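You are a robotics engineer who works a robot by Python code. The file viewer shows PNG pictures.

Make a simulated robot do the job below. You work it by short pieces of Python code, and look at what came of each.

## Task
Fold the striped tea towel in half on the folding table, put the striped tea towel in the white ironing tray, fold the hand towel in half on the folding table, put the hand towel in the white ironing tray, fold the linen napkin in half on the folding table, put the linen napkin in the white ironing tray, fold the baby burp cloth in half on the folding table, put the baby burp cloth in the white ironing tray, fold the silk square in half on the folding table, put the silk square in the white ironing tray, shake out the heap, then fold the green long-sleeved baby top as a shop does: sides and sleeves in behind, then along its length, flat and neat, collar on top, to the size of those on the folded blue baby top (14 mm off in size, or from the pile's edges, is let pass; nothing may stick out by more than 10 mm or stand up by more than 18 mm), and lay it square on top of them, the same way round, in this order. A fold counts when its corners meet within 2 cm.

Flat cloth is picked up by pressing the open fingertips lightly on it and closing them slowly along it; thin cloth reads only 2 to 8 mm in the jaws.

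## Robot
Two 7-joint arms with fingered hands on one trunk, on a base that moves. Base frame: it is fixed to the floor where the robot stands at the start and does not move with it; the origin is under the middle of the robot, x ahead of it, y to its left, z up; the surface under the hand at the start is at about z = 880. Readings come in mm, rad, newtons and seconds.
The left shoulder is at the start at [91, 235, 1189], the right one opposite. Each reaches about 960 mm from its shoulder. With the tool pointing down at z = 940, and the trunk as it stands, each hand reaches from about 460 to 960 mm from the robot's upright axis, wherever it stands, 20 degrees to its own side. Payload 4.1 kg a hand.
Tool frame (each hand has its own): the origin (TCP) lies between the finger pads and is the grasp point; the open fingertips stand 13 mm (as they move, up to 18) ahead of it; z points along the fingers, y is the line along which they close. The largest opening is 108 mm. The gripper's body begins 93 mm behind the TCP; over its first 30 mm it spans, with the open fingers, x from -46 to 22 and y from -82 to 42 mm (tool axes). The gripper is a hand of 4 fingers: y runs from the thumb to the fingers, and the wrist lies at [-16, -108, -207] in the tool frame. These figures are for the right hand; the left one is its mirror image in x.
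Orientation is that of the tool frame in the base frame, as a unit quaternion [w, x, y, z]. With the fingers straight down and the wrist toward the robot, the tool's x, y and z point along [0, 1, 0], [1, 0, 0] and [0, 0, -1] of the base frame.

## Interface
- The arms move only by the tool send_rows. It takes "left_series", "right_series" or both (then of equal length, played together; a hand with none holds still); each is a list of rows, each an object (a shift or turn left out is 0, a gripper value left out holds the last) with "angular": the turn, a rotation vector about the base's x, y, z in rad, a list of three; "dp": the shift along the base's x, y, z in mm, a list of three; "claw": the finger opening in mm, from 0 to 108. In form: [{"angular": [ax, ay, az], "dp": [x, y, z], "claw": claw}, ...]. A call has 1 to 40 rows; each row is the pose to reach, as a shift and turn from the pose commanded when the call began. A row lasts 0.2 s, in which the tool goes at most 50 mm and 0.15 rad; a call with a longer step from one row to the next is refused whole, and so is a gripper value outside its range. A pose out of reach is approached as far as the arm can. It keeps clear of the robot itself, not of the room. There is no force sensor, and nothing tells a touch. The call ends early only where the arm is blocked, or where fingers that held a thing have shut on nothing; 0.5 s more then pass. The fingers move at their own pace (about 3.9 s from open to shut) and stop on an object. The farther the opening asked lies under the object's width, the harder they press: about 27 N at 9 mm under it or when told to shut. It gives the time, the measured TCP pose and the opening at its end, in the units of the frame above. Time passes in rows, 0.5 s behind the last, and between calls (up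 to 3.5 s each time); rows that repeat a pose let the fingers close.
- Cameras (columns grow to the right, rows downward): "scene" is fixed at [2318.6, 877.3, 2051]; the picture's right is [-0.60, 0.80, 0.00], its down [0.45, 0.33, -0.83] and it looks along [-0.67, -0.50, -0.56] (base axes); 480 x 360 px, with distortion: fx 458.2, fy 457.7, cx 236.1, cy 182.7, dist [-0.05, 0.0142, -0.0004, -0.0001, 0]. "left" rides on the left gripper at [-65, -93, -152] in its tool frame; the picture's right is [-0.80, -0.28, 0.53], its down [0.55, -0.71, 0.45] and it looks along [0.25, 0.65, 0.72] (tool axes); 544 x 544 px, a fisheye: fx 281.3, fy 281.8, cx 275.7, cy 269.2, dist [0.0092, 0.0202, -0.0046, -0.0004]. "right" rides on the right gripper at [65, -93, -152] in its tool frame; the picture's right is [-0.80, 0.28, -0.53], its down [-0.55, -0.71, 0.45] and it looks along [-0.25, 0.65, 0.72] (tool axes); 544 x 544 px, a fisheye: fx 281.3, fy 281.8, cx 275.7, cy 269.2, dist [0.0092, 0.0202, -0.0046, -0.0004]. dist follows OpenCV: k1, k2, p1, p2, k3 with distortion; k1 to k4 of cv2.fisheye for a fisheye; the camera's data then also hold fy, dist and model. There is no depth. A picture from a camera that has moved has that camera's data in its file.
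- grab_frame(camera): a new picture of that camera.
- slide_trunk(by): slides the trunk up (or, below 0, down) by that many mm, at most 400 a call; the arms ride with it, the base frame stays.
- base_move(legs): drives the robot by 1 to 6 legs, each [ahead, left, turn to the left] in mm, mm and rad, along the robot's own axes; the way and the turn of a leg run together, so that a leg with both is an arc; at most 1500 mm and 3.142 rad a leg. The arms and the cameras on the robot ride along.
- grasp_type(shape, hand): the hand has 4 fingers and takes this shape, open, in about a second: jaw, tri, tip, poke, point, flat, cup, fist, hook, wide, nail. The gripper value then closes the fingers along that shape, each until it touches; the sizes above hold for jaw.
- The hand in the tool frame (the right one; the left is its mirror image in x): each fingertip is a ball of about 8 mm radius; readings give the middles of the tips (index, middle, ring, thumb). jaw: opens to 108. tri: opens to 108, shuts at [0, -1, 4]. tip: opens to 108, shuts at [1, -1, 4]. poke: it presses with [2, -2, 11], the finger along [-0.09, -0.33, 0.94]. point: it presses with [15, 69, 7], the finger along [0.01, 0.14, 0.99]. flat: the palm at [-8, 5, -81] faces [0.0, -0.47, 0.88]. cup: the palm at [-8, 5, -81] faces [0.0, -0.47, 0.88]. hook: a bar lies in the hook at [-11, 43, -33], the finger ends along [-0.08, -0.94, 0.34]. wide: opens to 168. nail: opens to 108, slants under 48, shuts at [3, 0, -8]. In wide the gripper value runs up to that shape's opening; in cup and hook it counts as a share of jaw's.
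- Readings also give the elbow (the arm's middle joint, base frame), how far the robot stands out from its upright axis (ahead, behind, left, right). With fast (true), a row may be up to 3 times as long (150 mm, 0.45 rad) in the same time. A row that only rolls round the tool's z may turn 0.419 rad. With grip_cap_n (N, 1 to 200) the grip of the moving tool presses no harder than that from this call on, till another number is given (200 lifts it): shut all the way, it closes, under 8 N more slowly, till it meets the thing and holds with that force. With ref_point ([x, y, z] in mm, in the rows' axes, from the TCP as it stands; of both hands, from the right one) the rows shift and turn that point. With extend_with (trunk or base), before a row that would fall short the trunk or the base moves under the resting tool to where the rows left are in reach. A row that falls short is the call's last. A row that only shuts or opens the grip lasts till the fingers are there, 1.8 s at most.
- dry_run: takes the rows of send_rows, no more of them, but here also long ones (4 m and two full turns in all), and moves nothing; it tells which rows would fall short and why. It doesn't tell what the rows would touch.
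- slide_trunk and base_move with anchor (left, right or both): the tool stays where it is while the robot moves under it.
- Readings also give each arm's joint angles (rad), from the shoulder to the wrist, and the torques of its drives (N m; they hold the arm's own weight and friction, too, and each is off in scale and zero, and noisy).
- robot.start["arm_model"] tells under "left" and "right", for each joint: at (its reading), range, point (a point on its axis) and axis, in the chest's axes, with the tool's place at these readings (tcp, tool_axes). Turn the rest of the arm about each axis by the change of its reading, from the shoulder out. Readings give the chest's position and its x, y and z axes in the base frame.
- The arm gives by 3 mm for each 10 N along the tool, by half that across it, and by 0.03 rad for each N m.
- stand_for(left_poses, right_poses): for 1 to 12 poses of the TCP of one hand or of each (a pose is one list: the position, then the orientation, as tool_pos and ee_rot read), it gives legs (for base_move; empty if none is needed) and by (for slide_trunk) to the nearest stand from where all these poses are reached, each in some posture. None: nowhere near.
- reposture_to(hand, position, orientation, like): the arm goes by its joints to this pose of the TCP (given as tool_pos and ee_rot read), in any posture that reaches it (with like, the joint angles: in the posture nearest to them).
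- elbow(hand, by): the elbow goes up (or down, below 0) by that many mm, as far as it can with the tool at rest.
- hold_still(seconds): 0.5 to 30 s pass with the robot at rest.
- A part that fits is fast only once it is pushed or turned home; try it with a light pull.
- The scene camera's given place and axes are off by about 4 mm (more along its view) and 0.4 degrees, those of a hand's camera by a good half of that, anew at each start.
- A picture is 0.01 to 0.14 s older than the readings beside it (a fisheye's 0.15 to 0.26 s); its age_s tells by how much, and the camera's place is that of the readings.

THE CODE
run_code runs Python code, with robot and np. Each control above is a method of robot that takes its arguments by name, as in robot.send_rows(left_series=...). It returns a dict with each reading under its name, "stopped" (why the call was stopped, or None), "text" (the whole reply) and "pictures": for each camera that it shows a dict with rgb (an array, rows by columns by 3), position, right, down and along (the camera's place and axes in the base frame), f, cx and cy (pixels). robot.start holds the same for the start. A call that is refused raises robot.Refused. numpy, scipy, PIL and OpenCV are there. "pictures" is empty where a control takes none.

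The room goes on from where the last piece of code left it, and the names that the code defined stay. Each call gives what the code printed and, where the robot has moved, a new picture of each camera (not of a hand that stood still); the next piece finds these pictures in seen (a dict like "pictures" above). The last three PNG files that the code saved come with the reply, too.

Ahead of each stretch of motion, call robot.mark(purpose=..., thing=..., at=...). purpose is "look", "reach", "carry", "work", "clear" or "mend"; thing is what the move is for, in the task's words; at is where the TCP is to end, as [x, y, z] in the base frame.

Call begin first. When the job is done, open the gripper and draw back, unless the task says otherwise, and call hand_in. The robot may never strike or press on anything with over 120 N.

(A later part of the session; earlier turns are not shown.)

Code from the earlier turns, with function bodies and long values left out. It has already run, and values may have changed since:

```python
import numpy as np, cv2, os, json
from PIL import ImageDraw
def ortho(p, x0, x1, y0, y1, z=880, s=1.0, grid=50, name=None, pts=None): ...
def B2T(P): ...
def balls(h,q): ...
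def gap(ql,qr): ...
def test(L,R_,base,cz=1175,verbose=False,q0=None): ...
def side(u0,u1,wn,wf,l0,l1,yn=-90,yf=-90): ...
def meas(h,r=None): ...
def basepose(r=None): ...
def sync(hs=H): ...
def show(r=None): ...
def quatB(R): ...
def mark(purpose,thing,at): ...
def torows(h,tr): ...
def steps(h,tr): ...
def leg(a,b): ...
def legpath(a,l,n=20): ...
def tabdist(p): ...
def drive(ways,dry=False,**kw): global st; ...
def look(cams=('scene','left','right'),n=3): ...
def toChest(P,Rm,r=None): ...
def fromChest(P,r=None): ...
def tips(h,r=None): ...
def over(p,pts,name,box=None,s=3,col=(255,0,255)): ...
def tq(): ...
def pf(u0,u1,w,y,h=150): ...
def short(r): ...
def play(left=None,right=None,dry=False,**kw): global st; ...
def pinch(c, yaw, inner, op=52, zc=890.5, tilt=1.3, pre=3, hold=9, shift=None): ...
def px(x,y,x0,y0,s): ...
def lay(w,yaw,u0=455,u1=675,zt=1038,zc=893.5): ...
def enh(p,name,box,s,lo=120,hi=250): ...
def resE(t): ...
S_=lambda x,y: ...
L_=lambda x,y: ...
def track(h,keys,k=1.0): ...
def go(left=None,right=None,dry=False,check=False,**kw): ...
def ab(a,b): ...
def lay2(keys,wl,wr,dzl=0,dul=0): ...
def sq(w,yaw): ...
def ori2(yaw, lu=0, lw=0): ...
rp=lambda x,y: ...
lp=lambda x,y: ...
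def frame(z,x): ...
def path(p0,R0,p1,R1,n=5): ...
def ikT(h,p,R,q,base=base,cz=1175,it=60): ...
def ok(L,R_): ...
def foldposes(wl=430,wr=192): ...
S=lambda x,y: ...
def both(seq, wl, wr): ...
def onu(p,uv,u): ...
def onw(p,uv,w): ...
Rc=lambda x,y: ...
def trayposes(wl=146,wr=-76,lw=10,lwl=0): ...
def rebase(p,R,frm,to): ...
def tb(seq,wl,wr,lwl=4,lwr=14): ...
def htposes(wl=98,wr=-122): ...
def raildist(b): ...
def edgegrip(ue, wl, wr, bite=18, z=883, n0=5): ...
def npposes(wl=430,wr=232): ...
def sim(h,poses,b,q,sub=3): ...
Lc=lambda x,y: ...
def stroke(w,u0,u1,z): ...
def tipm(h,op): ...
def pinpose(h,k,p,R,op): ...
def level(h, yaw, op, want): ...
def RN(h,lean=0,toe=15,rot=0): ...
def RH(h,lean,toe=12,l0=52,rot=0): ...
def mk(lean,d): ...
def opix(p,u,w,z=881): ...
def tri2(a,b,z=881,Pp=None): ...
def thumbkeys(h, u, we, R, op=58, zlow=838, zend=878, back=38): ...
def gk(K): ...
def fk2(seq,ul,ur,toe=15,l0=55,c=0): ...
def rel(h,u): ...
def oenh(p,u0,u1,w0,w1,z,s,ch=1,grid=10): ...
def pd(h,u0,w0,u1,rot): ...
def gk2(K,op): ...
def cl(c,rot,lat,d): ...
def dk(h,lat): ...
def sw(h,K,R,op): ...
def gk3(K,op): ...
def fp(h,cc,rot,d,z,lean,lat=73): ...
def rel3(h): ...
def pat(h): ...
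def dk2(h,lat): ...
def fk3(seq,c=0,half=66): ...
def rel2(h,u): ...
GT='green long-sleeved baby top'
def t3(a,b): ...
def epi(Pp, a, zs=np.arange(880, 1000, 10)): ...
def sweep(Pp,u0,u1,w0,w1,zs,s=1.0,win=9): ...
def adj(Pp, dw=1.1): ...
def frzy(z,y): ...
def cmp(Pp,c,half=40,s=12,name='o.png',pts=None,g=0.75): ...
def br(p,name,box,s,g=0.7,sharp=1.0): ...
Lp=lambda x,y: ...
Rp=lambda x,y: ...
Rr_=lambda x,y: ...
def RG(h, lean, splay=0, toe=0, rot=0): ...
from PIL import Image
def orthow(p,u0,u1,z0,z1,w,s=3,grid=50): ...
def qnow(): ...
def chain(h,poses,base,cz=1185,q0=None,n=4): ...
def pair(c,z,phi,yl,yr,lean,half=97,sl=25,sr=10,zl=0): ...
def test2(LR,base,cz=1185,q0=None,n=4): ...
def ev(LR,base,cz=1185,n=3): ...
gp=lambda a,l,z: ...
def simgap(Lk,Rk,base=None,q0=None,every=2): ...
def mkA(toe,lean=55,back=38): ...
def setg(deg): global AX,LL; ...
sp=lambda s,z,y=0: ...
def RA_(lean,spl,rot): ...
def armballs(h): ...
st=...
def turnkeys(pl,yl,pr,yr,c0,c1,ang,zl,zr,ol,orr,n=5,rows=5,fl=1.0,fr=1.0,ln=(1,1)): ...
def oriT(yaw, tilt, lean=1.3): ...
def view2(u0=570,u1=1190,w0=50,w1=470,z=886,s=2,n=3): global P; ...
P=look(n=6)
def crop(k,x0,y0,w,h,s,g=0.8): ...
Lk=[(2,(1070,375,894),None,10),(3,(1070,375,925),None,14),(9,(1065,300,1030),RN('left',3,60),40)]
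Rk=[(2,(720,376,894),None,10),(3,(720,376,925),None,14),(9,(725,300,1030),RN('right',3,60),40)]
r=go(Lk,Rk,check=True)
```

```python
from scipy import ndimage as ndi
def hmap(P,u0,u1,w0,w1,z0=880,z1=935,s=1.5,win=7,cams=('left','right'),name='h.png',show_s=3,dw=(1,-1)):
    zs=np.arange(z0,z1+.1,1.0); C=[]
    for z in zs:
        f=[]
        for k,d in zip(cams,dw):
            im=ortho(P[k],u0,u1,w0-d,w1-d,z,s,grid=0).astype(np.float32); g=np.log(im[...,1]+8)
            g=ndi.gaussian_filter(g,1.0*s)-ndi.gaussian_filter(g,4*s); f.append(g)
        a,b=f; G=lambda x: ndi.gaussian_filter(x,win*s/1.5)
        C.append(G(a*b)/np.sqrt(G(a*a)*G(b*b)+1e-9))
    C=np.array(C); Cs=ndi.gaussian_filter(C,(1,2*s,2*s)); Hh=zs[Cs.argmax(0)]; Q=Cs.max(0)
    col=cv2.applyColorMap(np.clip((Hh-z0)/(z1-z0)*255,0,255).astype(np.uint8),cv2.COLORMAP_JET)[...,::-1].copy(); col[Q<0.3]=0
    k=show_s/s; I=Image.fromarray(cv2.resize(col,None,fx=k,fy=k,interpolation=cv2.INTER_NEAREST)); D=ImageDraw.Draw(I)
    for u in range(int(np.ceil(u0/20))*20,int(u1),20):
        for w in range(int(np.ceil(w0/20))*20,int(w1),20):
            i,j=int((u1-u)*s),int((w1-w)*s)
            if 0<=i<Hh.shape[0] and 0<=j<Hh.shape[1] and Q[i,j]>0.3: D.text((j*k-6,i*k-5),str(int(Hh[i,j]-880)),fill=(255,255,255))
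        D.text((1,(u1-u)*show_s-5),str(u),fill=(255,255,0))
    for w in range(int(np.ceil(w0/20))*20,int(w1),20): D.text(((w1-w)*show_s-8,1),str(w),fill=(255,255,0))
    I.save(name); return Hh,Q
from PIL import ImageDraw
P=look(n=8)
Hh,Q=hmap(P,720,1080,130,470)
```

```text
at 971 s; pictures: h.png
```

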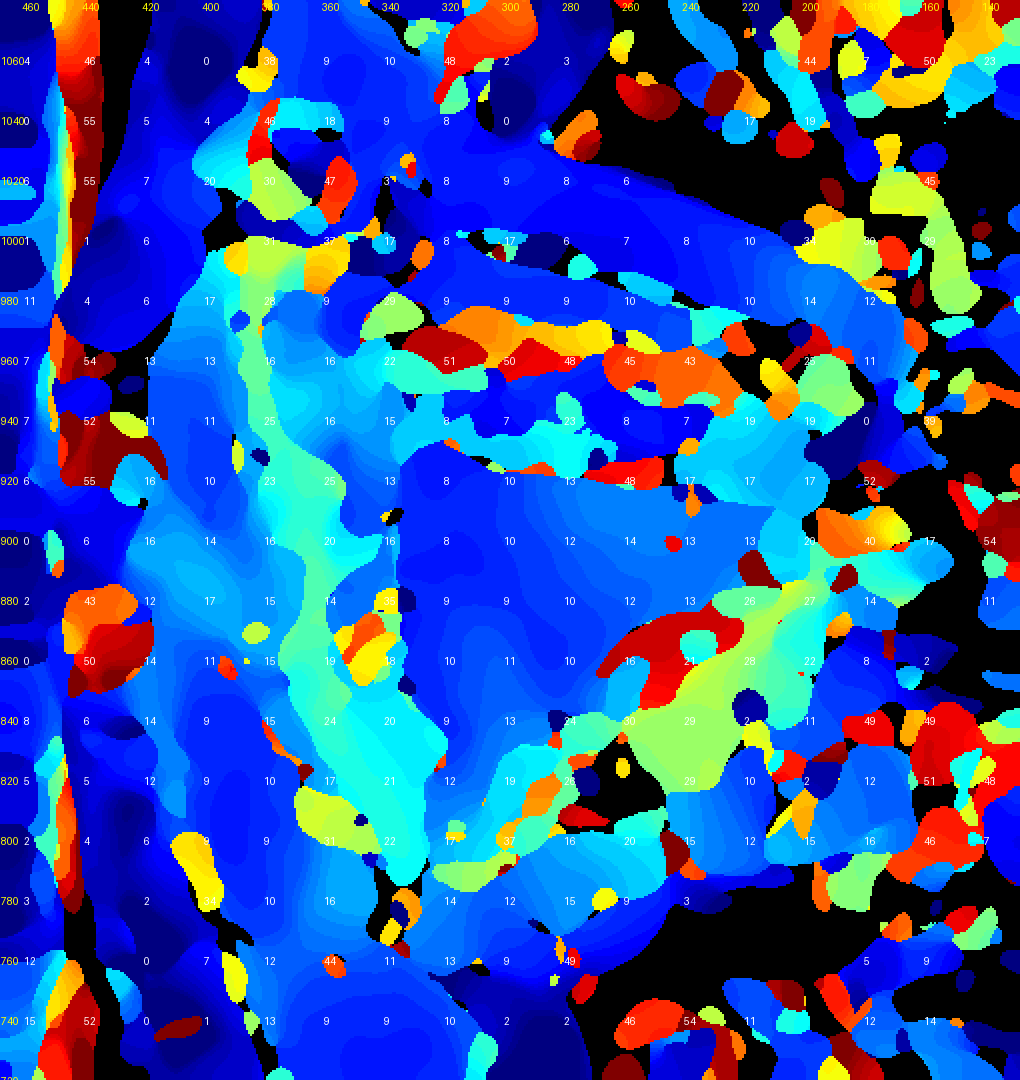

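```python
RL_=RN('left',2,45); RR_=RN('right',2,45)
mark('work',GT,(968,158,896))
Lk=[(8,(952,182,925),RL_,8),(3,(952,182,896),None,8),(1,None,None,8),(8,(966,166,896),None,8)]
Rk=[(8,(820,186,925),RR_,8),(3,(820,186,896),None,8),(1,None,None,8),(8,(803,166,896),None,8)]
print(simgap(Lk,Rk))
r=go(Lk,Rk,check=True)
if r: view2(720,1080,100,480,888,2.4,n=4)
```

```text
('err', 0, 'mg', np.float64(0.28), 'min gap', 54, 'lowest elbow', 1145)
t 975.0 stopped None base [870.  922.3 -90.1] chest z 1191.5
  left [965.5 165.9 896. ] off cmd [-0.5 -0.1  0. ] rot 0.006 open 7.4 q [ 1.76  0.7  -2.37  1.4   0.33  0.14  1.77]
  right [803.3 166.2 895.8] off cmd [ 0.3  0.2 -0.2] rot 0.005 open 7.8 q [ 1.27  0.74 -1.35  1.53  1.2  -0.74  0.38]
at 975 s; pictures: scene, right, left, o.png
```

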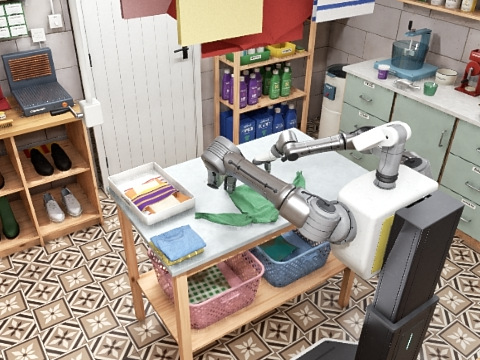

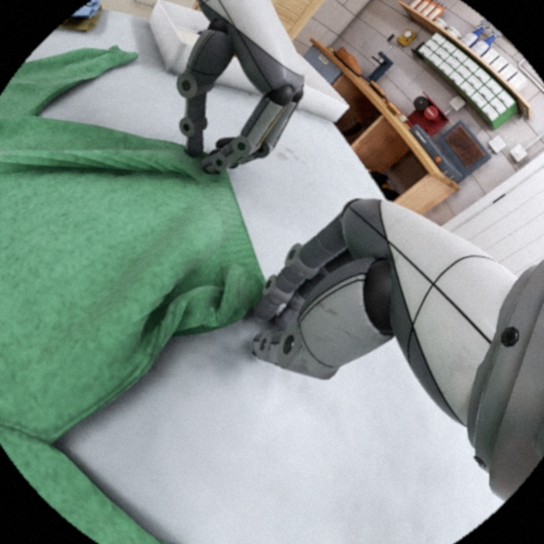

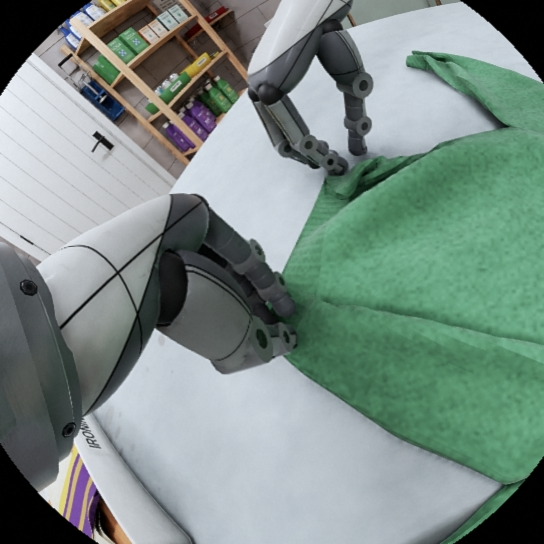

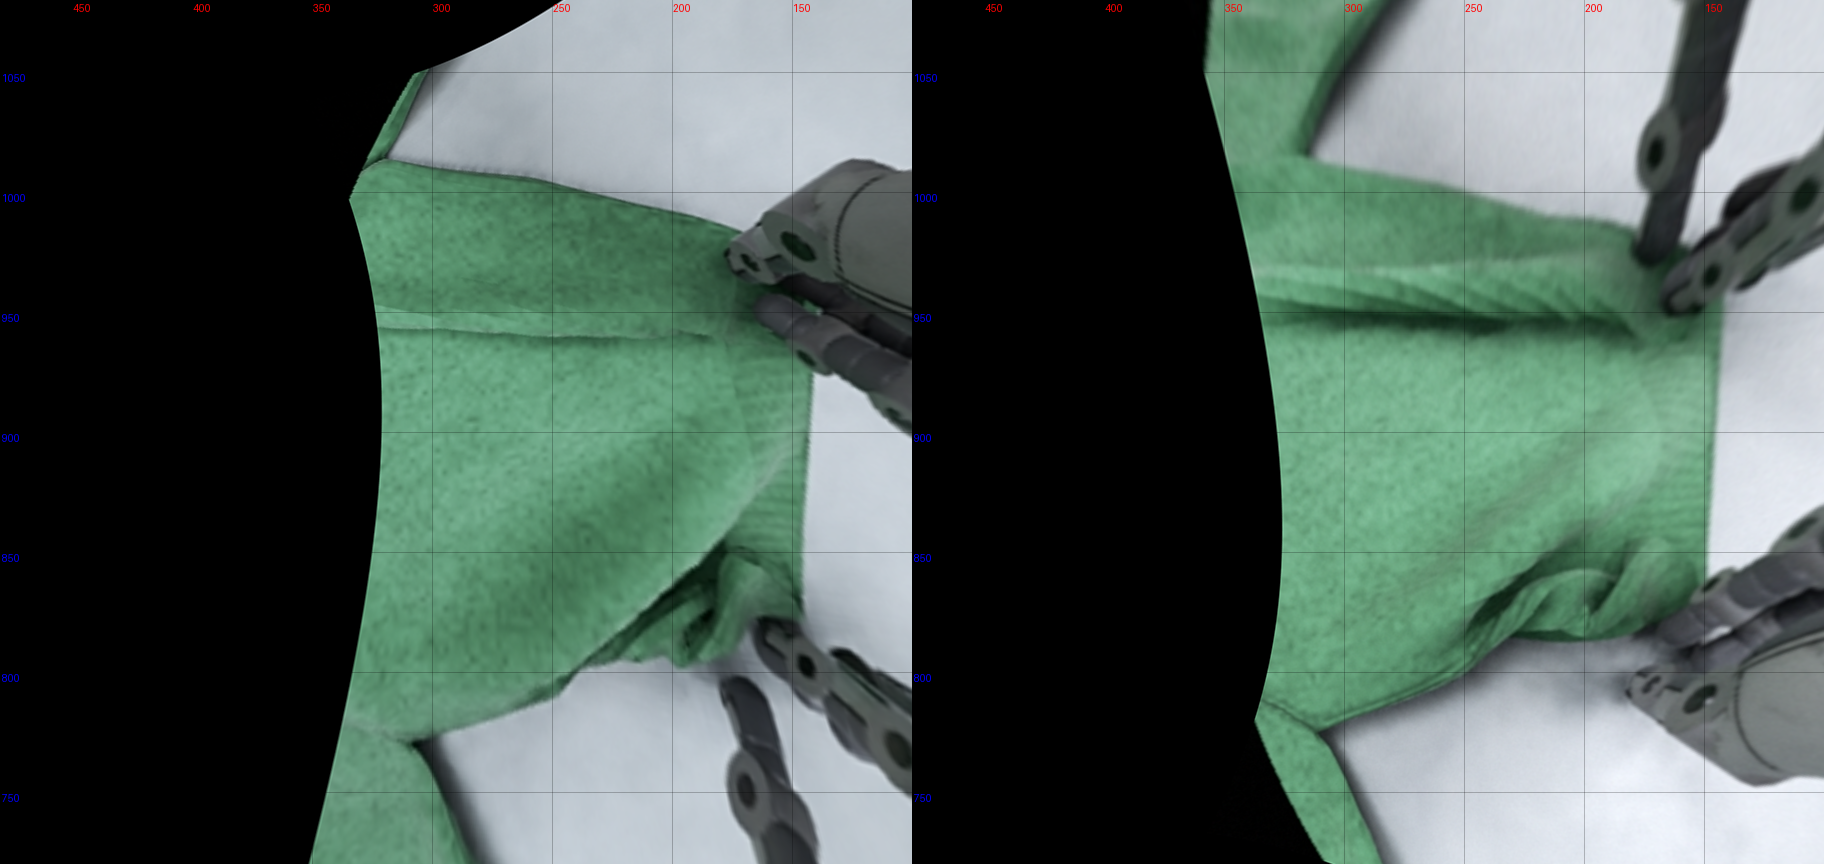

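```python
P=look(n=8)
Image.fromarray(np.hstack([crop('left',290,120,170,130,5.5,0.8),crop('right',110,240,170,130,5.5,0.7)])).save('o.png')
```

```text
at 975 s; pictures: o.png
```

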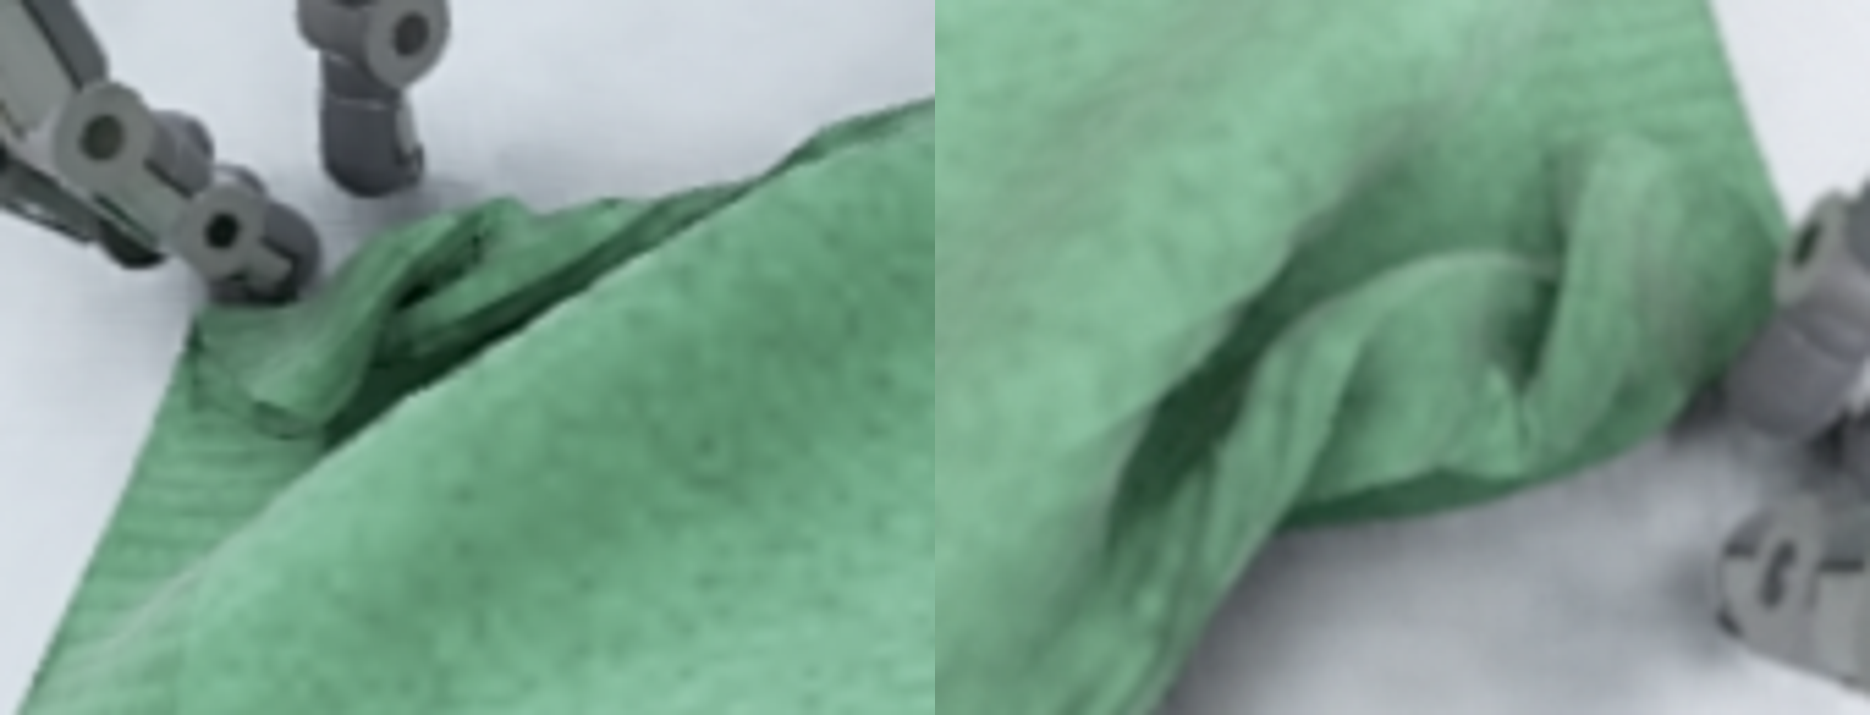

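```python
mark('work',GT,(955,412,893))
Rk=[(3,(800,168,925),None,8),(9,(930,400,960),RN('right',2,25),8)]
print(simgap(None,Rk))
r=go(None,Rk,check=True)
if r: view2(720,1080,100,480,890,2.4,n=4)
```

```text
('err', 0, 'mg', np.float64(0.2), 'min gap', 42, 'lowest elbow', 1139)
t 978.1 stopped None base [870.  922.3 -90.1] chest z 1191.8
  left [966.3 165.6 896. ] off cmd [ 0.3 -0.4  0. ] rot 0.005 open 7.5 q [ 1.76  0.7  -2.37  1.4   0.33  0.14  1.77]
  right [930.4 400.1 959.6] off cmd [ 0.4  0.1 -0.4] rot 0.002 open 7.7 q [ 1.27  0.6  -1.35  2.26  0.65 -1.5   1.49]
at 978 s; pictures: scene, right, o.png
```

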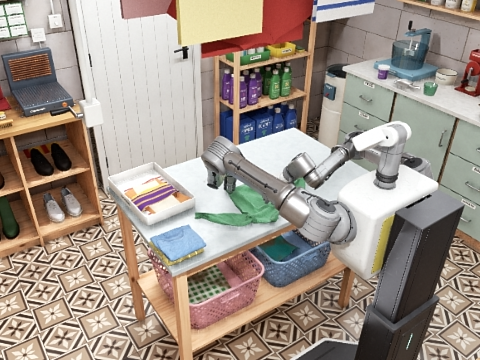

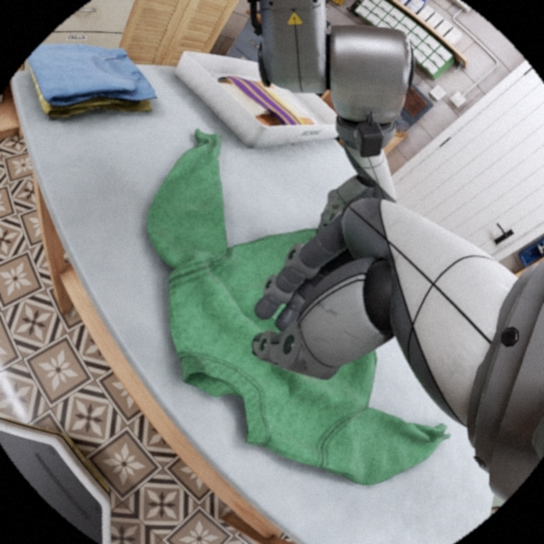

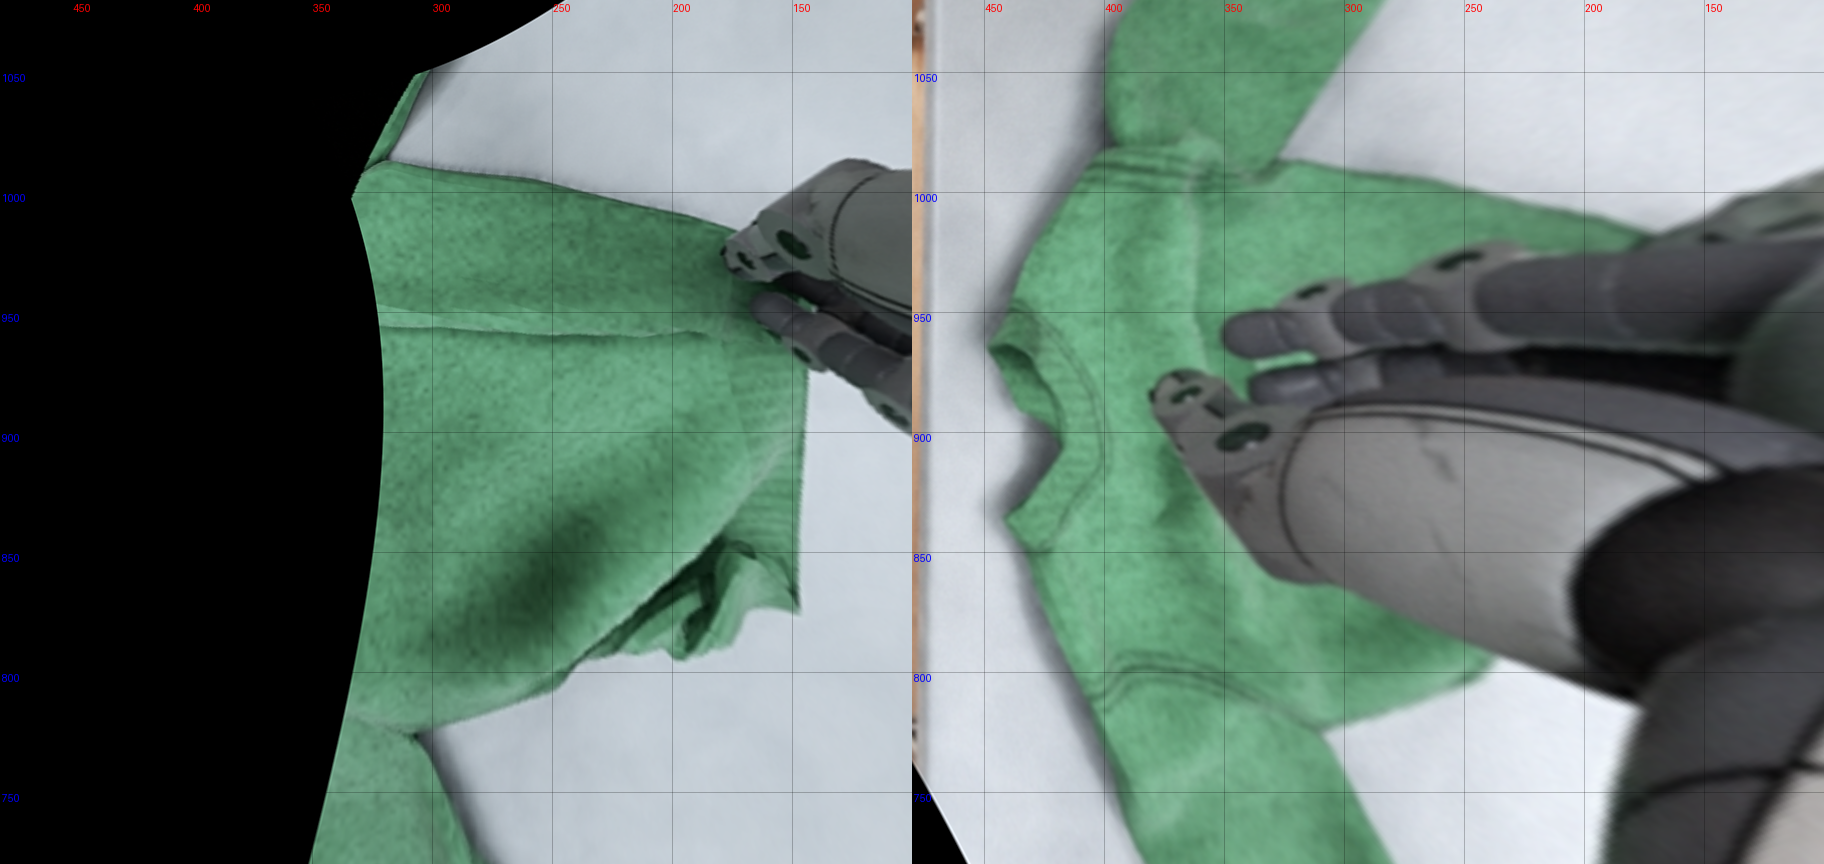

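```python
Rk=[(4,(972,408,915),RN('right',2,15),8),(3,(972,408,893.2),None,8),(1,None,None,8),(5,(974,421,893.2),None,8),(1,None,None,8),(3,(974,421,925),None,20)]
Lk=[(4,(966,166,895),None,8)]
print(simgap(Lk,Rk))
r=go(Lk,Rk,check=True)
if r: view2(720,1080,100,480,890,2.4,n=4)
```

```text
('err', 0, 'mg', np.float64(0.2), 'min gap', 51, 'lowest elbow', 1088)
t 982.7 stopped None base [870.  922.3 -90.1] chest z 1191.3
  left [966.4 165.7 895.6] off cmd [ 0.4 -0.3  0.6] rot 0.006 open 7.6 q [ 1.76  0.7  -2.36  1.4   0.32  0.14  1.77]
  right [974.2 420.  924.5] off cmd [ 0.2 -1.  -0.5] rot 0.004 open 19.5 q [ 1.25  0.41 -1.42  2.18  0.57 -1.67  1.7 ]
at 983 s; pictures: scene, right, o.png
```

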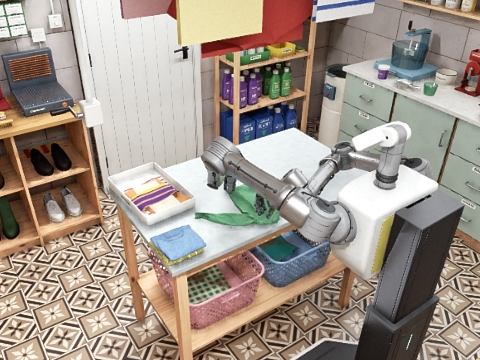

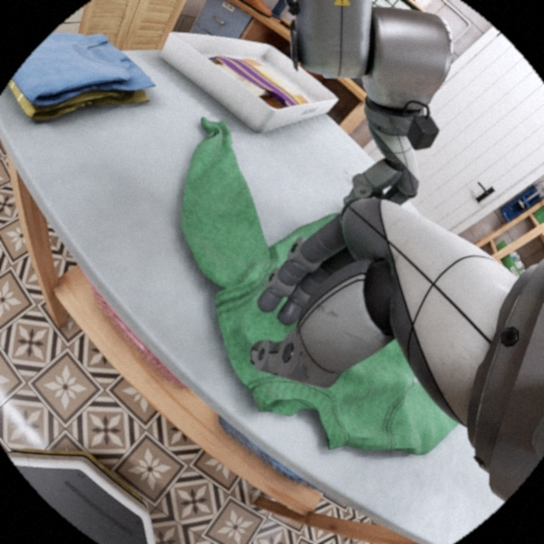

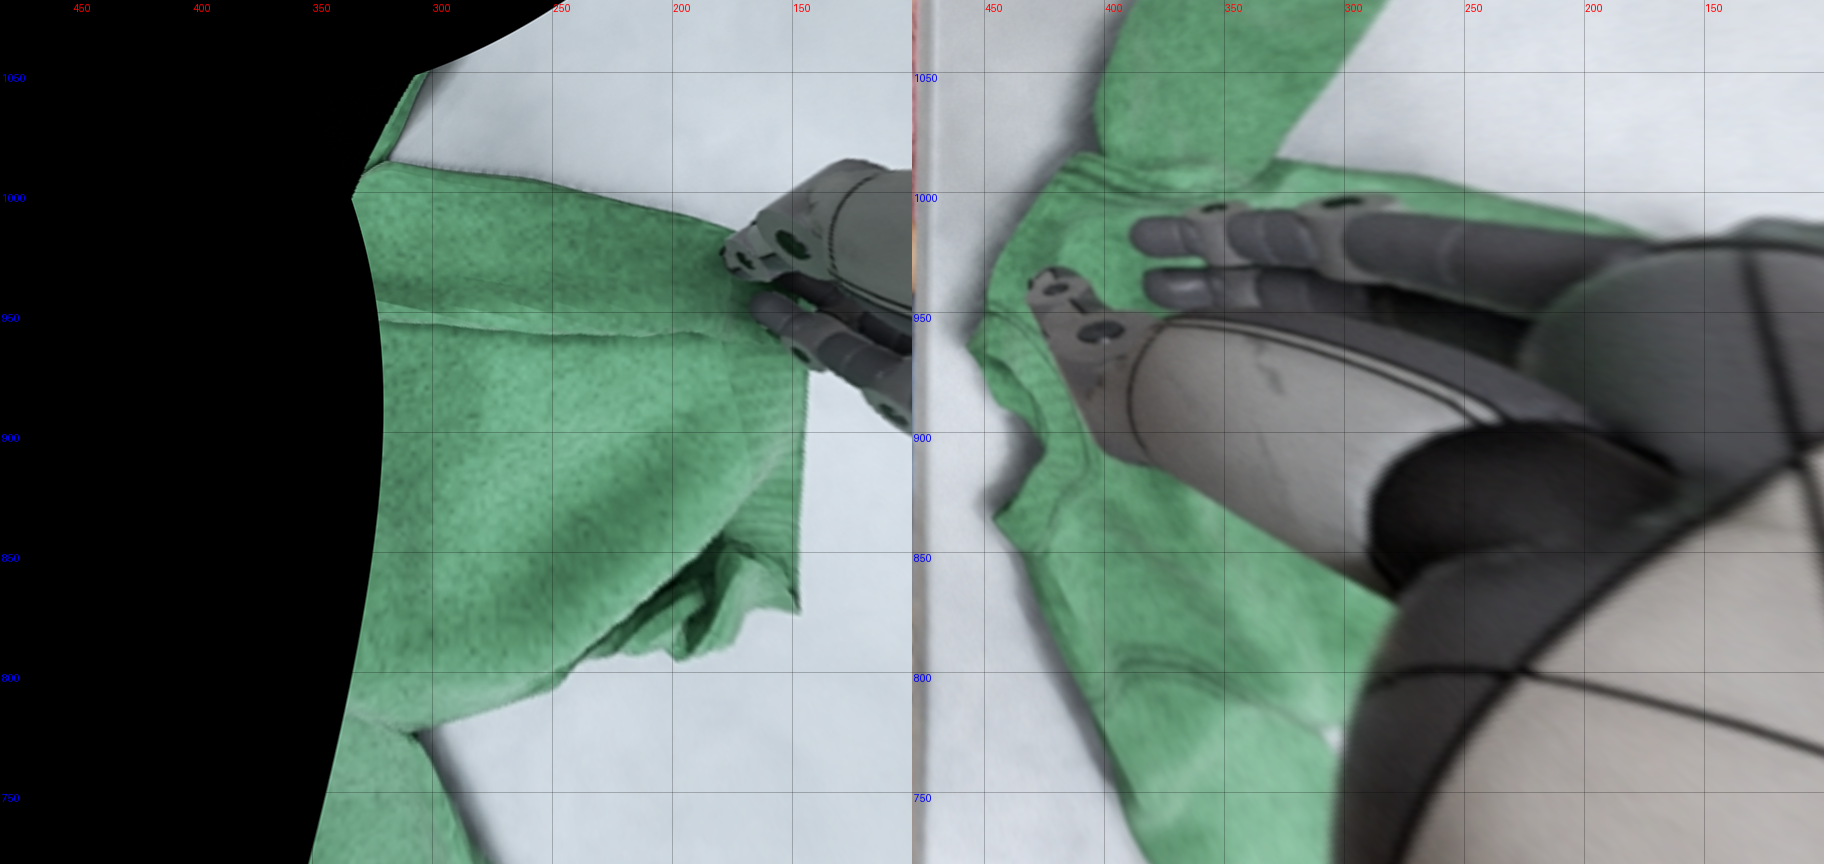

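```python
def arcA(th,r=176,w=252,uf=977,z0=886): 
    t=np.radians(th); return np.array([uf+r*np.cos(t),w,z0+r*np.sin(t)])
PA=[((1153,253,930),oriT(-130,0)),((1153,253,893),oriT(-130,0)),(arcA(45),oriT(-112,0)),(arcA(90),oriT(-90,0)),(arcA(135),oriT(-62,0)),(arcA(160),oriT(-47,0)),((885,200,905),oriT(-15,0))]
for B in[basepose(),(930,905,-90),(980,905,-90)]:
    res=chain('right',PA,B,cz=1190,q0=qnow()['right']); print(B,[(round(r[1]),round(float(r[2]),2)) for r in res],np.round(res[1][3]))
    LP=chain('left',[((1330,330,1080),RN('left',5,70))],B,cz=1190,q0=qnow()['left'])[0]
    print('  gap to the parked left',round(LP[1]),[round(gap(LP[0],r[0])) for r in res],np.round(LP[3]))
    LP=chain('left',[((960,385,898),RN('left',2,70))],B,cz=1190,q0=qnow()['left'])[0]
    print('  gap to the pressing left',round(LP[1]),[round(gap(LP[0],r[0])) for r in res],np.round(LP[3]))
```

```text
[870.0027821  922.31795447 -90.13279796] [(130, 0.02), (149, 0.02), (0, 0.37), (0, 0.67), (0, 0.58), (0, 0.61), (0, 1.0)] [ 898.  558. 1162.]
  gap to the parked left 0 [103, 116, 58, 222, 394, 453, 391] [1448.  697. 1309.]
  gap to the pressing left 0 [-23, -44, -3, 50, 111, 127, 118] [1308.  527. 1317.]
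(930, 905, -90) [(0, 0.22), (0, 0.18), (0, 0.37), (0, 0.58), (0, 0.46), (0, 0.52), (0, 1.01)] [ 908.  501. 1156.]
  gap to the parked left 0 [5, 26, 58, 222, 394, 453, 391] [1510.  691. 1318.]
  gap to the pressing left 0 [-72, -69, -13, 48, 111, 127, 118] [1324.  485. 1317.]
(980, 905, -90) [(0, 0.29), (0, 0.35), (0, 0.4), (0, 0.54), (0, 0.43), (0, 0.51), (0, 0.97)] [ 897.  466. 1171.]
  gap to the parked left 0 [5, 26, 58, 222, 394, 453, 391] [1554.  679. 1324.]
  gap to the pressing left 0 [-61, -64, -14, 48, 111, 127, 118] [1339.  467. 1307.]
at 983 s; pictures: none, as the robot has not moved
```

```python
mark('reach',GT,(1153,253,893))
Lk=[(3,(966,166,925),None,8),(12,(1290,440,1010),RN('left',5,65),8)]
Rk=[(3,None,None,20),(12,(1030,330,975),oriT(-110,0),50)]
print(simgap(Lk,Rk))
r=go(Lk,Rk,check=True)
if r:
    drive([(945,905,-90)])
    Rk=[(8,(1153,253,935),oriT(-130,0),58)]
    print(simgap(None,Rk))
    r=go(None,Rk,check=True)
    if r: view2(880,1240,100,480,890,2.4,n=4)
```

```text
('err', 0, 'mg', np.float64(0.19), 'min gap', 59, 'lowest elbow', 1101)
t 987.3 stopped None base [870.  922.3 -90.1] chest z 1190.2
  left [1289.9  439.9 1009.8] off cmd [-0.1 -0.1 -0.2] rot 0.004 open 8.3 q [ 1.72  1.84 -2.16  1.83 -0.5   0.81  1.64]
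  right [1031.   329.3  974. ] off cmd [ 1.  -0.7 -1. ] rot 0.004 open 48.7 q [ 1.58  0.2  -1.43  1.7   0.96 -1.78  2.13]
leg [17.23 75.02  0.  ] least distance to the table 429.0
t 989.0 stopped None base [946.9 909.3 -89.8] chest z 1190.3
  left [1365.5  422.5 1009.8] off cmd [0. 0. 0.] rot 0.000 open 8.3 q [ 1.72  1.84 -2.16  1.83 -0.5   0.81  1.64]
  right [1106.2  311.9  974.7] off cmd [0. 0. 0.] rot 0.000 open 48.7 q [ 1.58  0.2  -1.43  1.7   0.97 -1.78  2.13]
('err', 0, 'mg', np.float64(0.29), 'min gap', 80, 'lowest elbow', 1194)
t 991.7 stopped None base [946.8 909.4 -89.8] chest z 1188.9
  left [1365.9  422.3 1009.5] off cmd [ 0.4 -0.2 -0.3] rot 0.000 open 8.3 q [ 1.73  1.84 -2.16  1.83 -0.5   0.81  1.65]
  right [1153.4  253.8  935.4] off cmd [0.4 0.8 0.4] rot 0.002 open 56.6 q [ 1.68 -0.09 -1.55  1.08  1.15 -1.69  2.22]
at 992 s; pictures: scene, right, left, o.png
```

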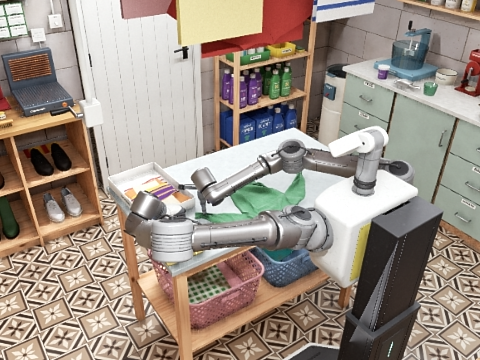

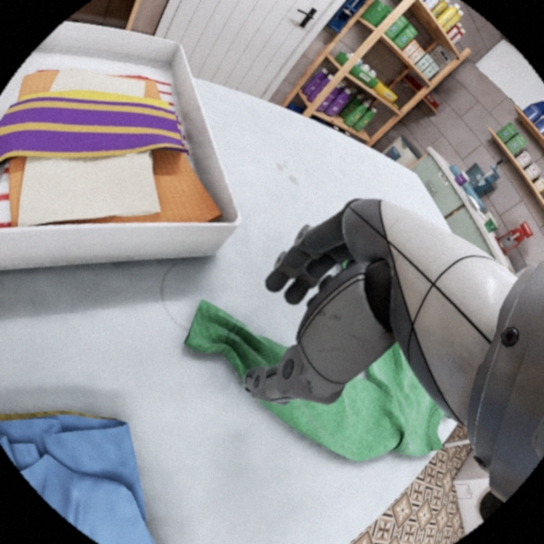

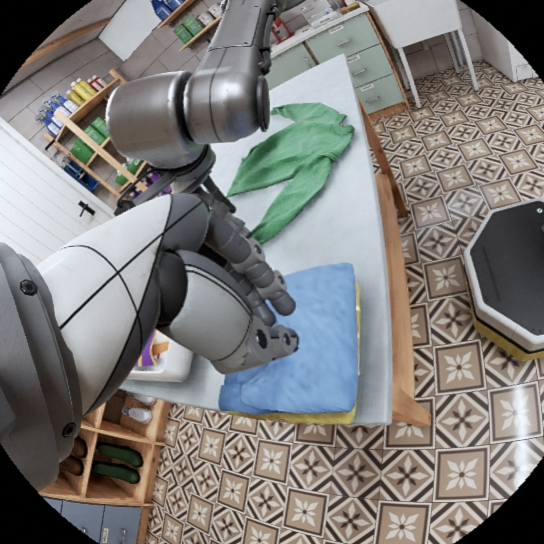

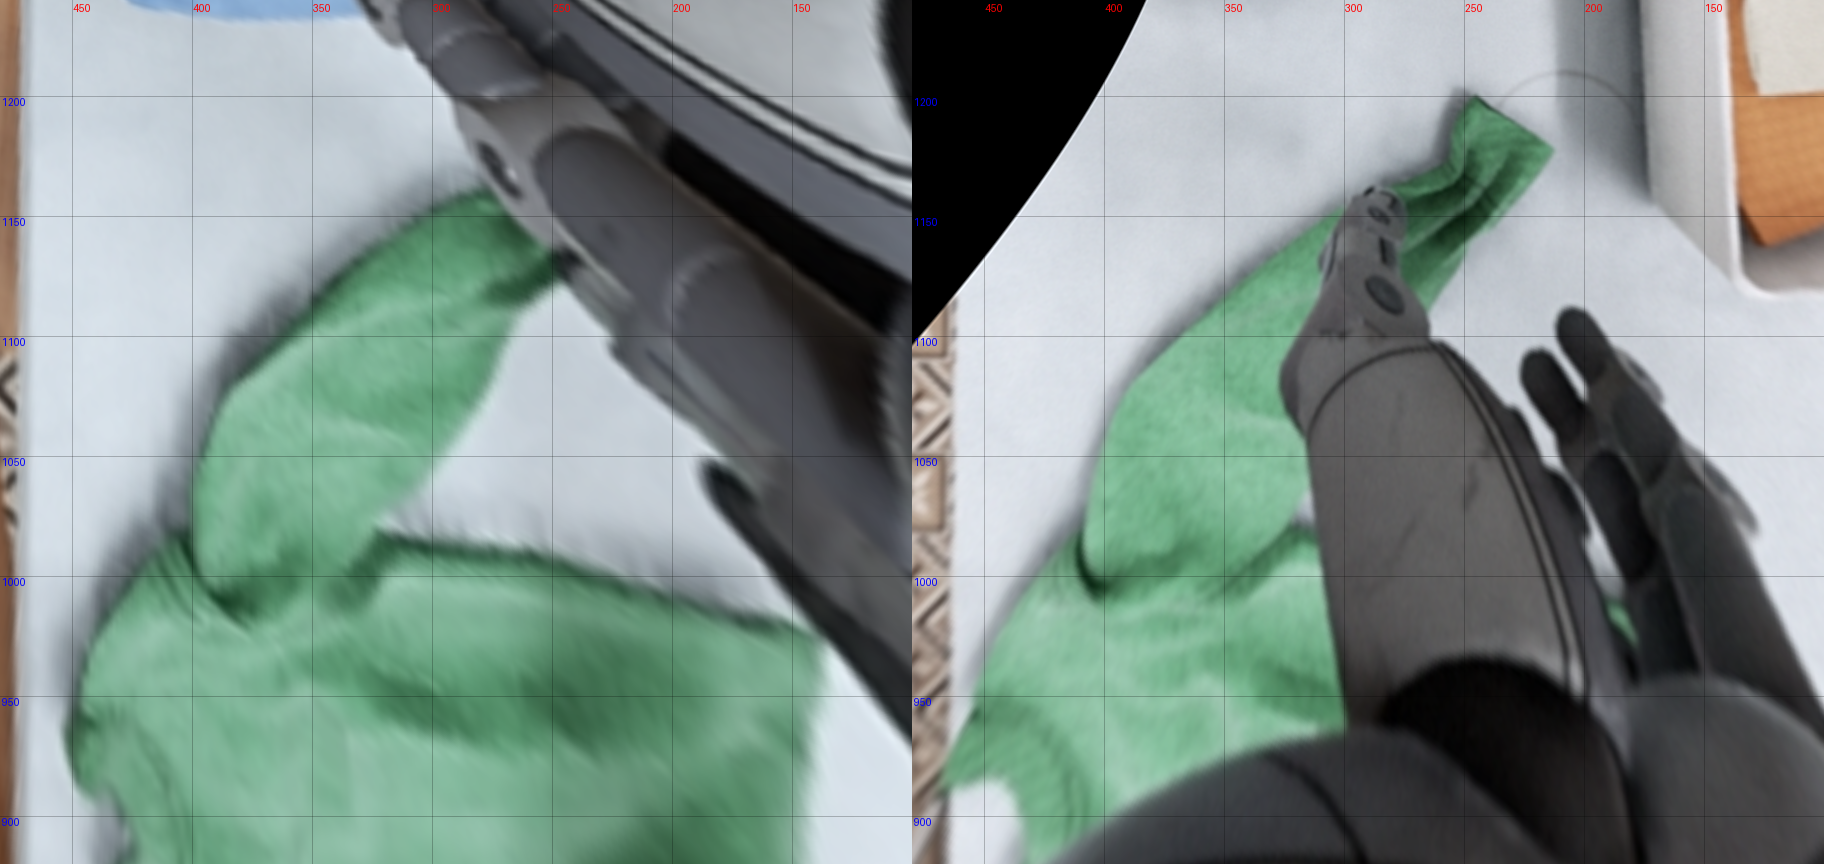

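```python
PP1=look(n=6)
cA=np.array([1167,248.])
def RS(yaw,tilt,lean=1.3): return oriT(yaw,tilt,lean)
print(np.round(-RS(-90,25)[:,2],2))
Rk=[(4,(*cA,892.5),oriT(-130,0),56),(1,None,None,56),(11,None,None,0),(3,None,None,0)]
r=go(None,Rk,check=True,grip_cap_n=8)
mark('work',GT,(978,246,1062))
Rk=[(4,arcA(15,186,247,978),RS(-126,3),0),(5,arcA(50,181,246,978),RS(-110,14),0),(6,arcA(90,176,245,978),RS(-90,25),0)]
Lk=[(6,None,None,8),(9,(1200,440,1000),RN('left',10,55),8)]
print(simgap(Lk,Rk))
r=go(Lk,Rk,check=True)
```

```text
[-0.42  0.02  0.91]
NOT SENT: right hand would fall short: row 3, 4, 5, 6, 7, 8, 9, 10, 11, 12, 13, 14, 15, 16, 17, 18, 19 (row 3: the arm would meet the robot's body; short by 6.0 mm and 0.0 rad; the last pose is in reach with the trunk moved by -50.0 mm; with extend_with the robot looks for a place from which the rows are in reach)
right fingertips at the last pose, as now bent (base frame): [[1159.0, -161.0, 890.0], [1150.0, -146.0, 889.0], [1139.0, -130.0, 894.0], [1215.0, -112.0, 889.0]]
('err', 0, 'mg', np.float64(0.31), 'min gap', 83, 'lowest elbow', 1194)
t 995.3 stopped None base [946.8 909.4 -89.8] chest z 1189.3
  left [1200.9  439.6 1000.2] off cmd [ 0.9 -0.4  0.2] rot 0.000 open 8.3 q [ 1.81  1.71 -2.23  2.21 -0.82  0.26  2.25]
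  right [ 978.3  246.4 1062.6] off cmd [0.3 1.4 0.6] rot 0.004 open 0.0 q [ 1.57  0.85 -1.47  2.03  0.88 -1.02  1.93]
at 995 s; pictures: scene, right, left
```

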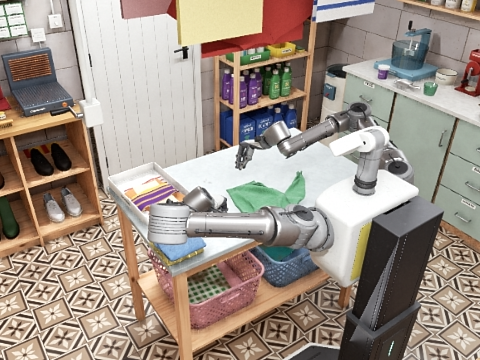

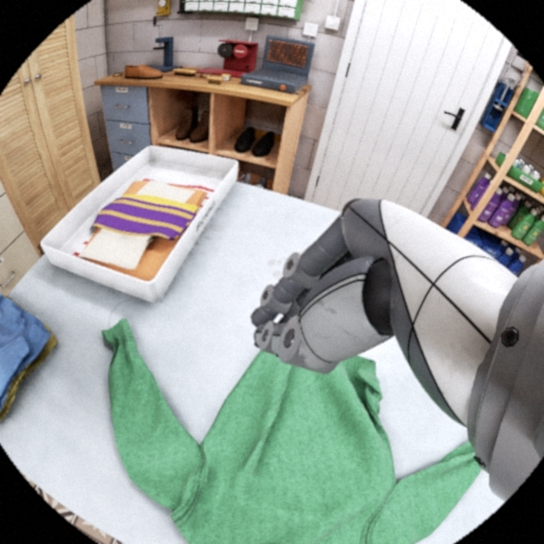

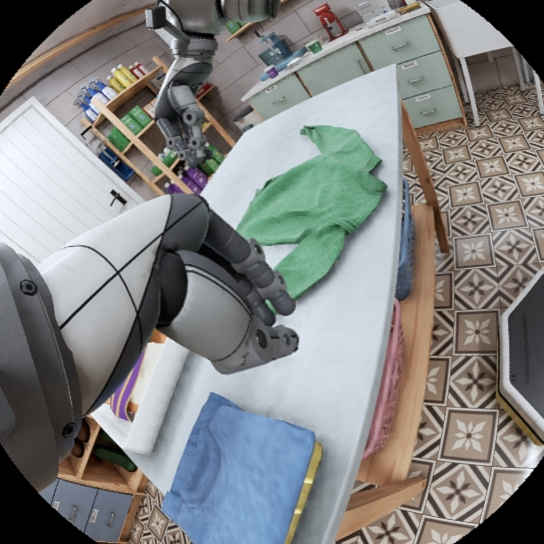

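```python
Lk=[(7,(1350,440,1010),RN('left',5,65),8)]
for yaw,tilt in[(-130,0),(-120,0),(-112,0),(-125,8),(-120,8)]:
    Rk=[(11,(*cA,935),oriT(yaw,tilt),56),(4,(*cA,892.5),None,56),(1,None,None,56),(11,None,None,0),(3,None,None,0)]
    print(yaw,tilt,ok(Lk,Rk)[:120],simgap(Lk,Rk))
```

```text
-130 0 right hand would fall short: row 12, 13, 14, 15, 16, 17, 18, 19, 20, 21, 22, 23, 24, 25, 26, 27, 28, 29, 30 (row 12: the ('err', 0, 'mg', np.float64(0.19), 'min gap', 56, 'lowest elbow', 1171)
-120 0 OK ('err', 0, 'mg', np.float64(0.28), 'min gap', 66, 'lowest elbow', 1178)
-112 0 OK ('err', 0, 'mg', np.float64(0.33), 'min gap', 72, 'lowest elbow', 1181)
-125 8 OK ('err', 0, 'mg', np.float64(0.33), 'min gap', 73, 'lowest elbow', 1169)
-120 8 OK ('err', 0, 'mg', np.float64(0.35), 'min gap', 82, 'lowest elbow', 1170)
at 995 s; pictures: scene
```

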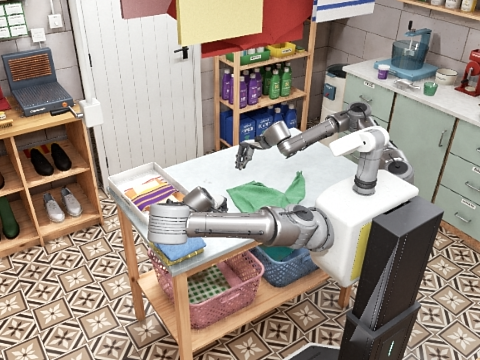

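```python
PP2=look(n=6)
mark('mend',GT,(*cA,893))
Rk=[(11,(*cA,935),oriT(-122,4),56),(4,(*cA,892.8),None,56),(1,None,None,56),(11,None,None,0),(3,None,None,0)]
r=go(Lk,Rk,check=True,grip_cap_n=8)
if r and st['right_opening']>1.0:
    mark('work',GT,(978,246,1062))
    Rk=[(4,arcA(15,186,247,978),RS(-120,6),0),(5,arcA(50,181,246,978),RS(-108,15),0),(6,arcA(90,176,245,978),RS(-90,25),0)]
    Lk=[(6,None,None,8),(9,(1170,440,1000),RN('left',10,55),8)]
    r=go(Lk,Rk,check=True)
```

```text
t 1002.5 stopped None base [946.8 909.4 -89.8] chest z 1189.9
  left [1350.1  440.1 1010.2] off cmd [0.1 0.1 0.2] rot 0.003 open 8.3 q [ 1.68  1.88 -2.09  1.91 -0.56  0.78  1.71]
  right [1167.   248.7  893.2] off cmd [-0.   0.7  0.4] rot 0.004 open 11.0 q [ 1.64 -0.07 -1.67  1.14  1.09 -1.5   2.23]
t 1006.8 stopped None base [946.8 909.4 -89.8] chest z 1190.1
  left [1170.8  439.5 1000.4] off cmd [ 0.8 -0.5  0.4] rot 0.004 open 8.3 q [ 1.87  1.63 -2.25  2.22 -0.97  0.21  2.47]
  right [ 977.6  244.9 1062.7] off cmd [-0.4 -0.1  0.7] rot 0.003 open 10.1 q [ 1.58  0.85 -1.48  2.03  0.88 -1.01  1.94]
at 1007 s; pictures: scene, right, left
```

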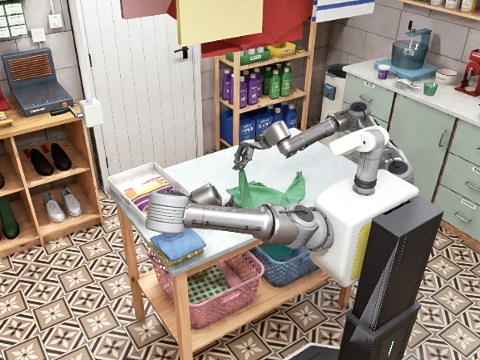

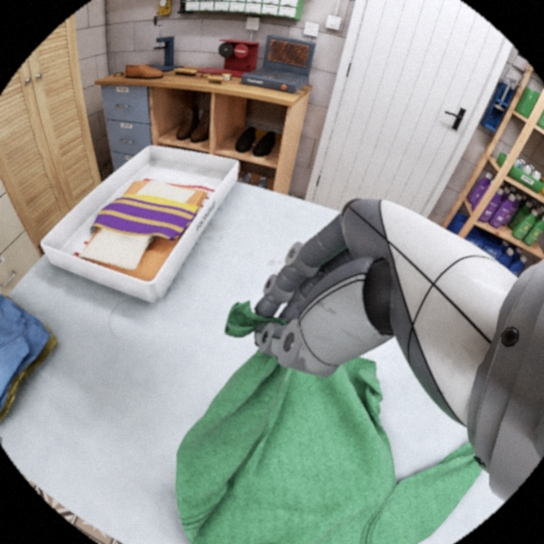

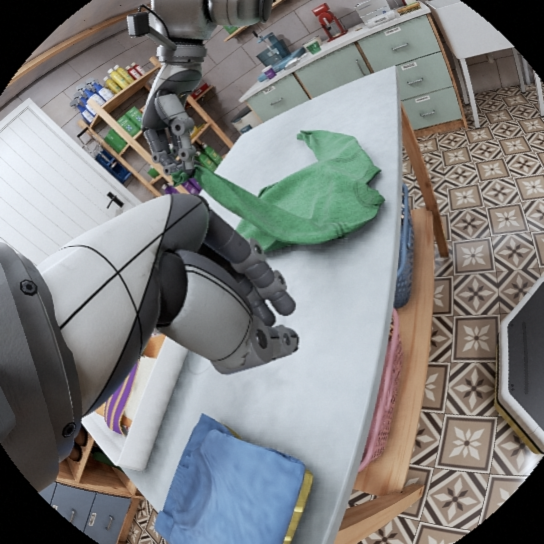

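```python
view2(740,1100,100,480,886,2.4,n=4)
Image.fromarray(crop('left',170,110,240,170,6)).save('l.png')
print(P['left']['position'],P['right']['position'])
```

```text
[1229.26977232  559.88587843 1133.9       ] [ 973.05731007  341.08145849 1226.        ]
at 1007 s; pictures: o.png, l.png
```

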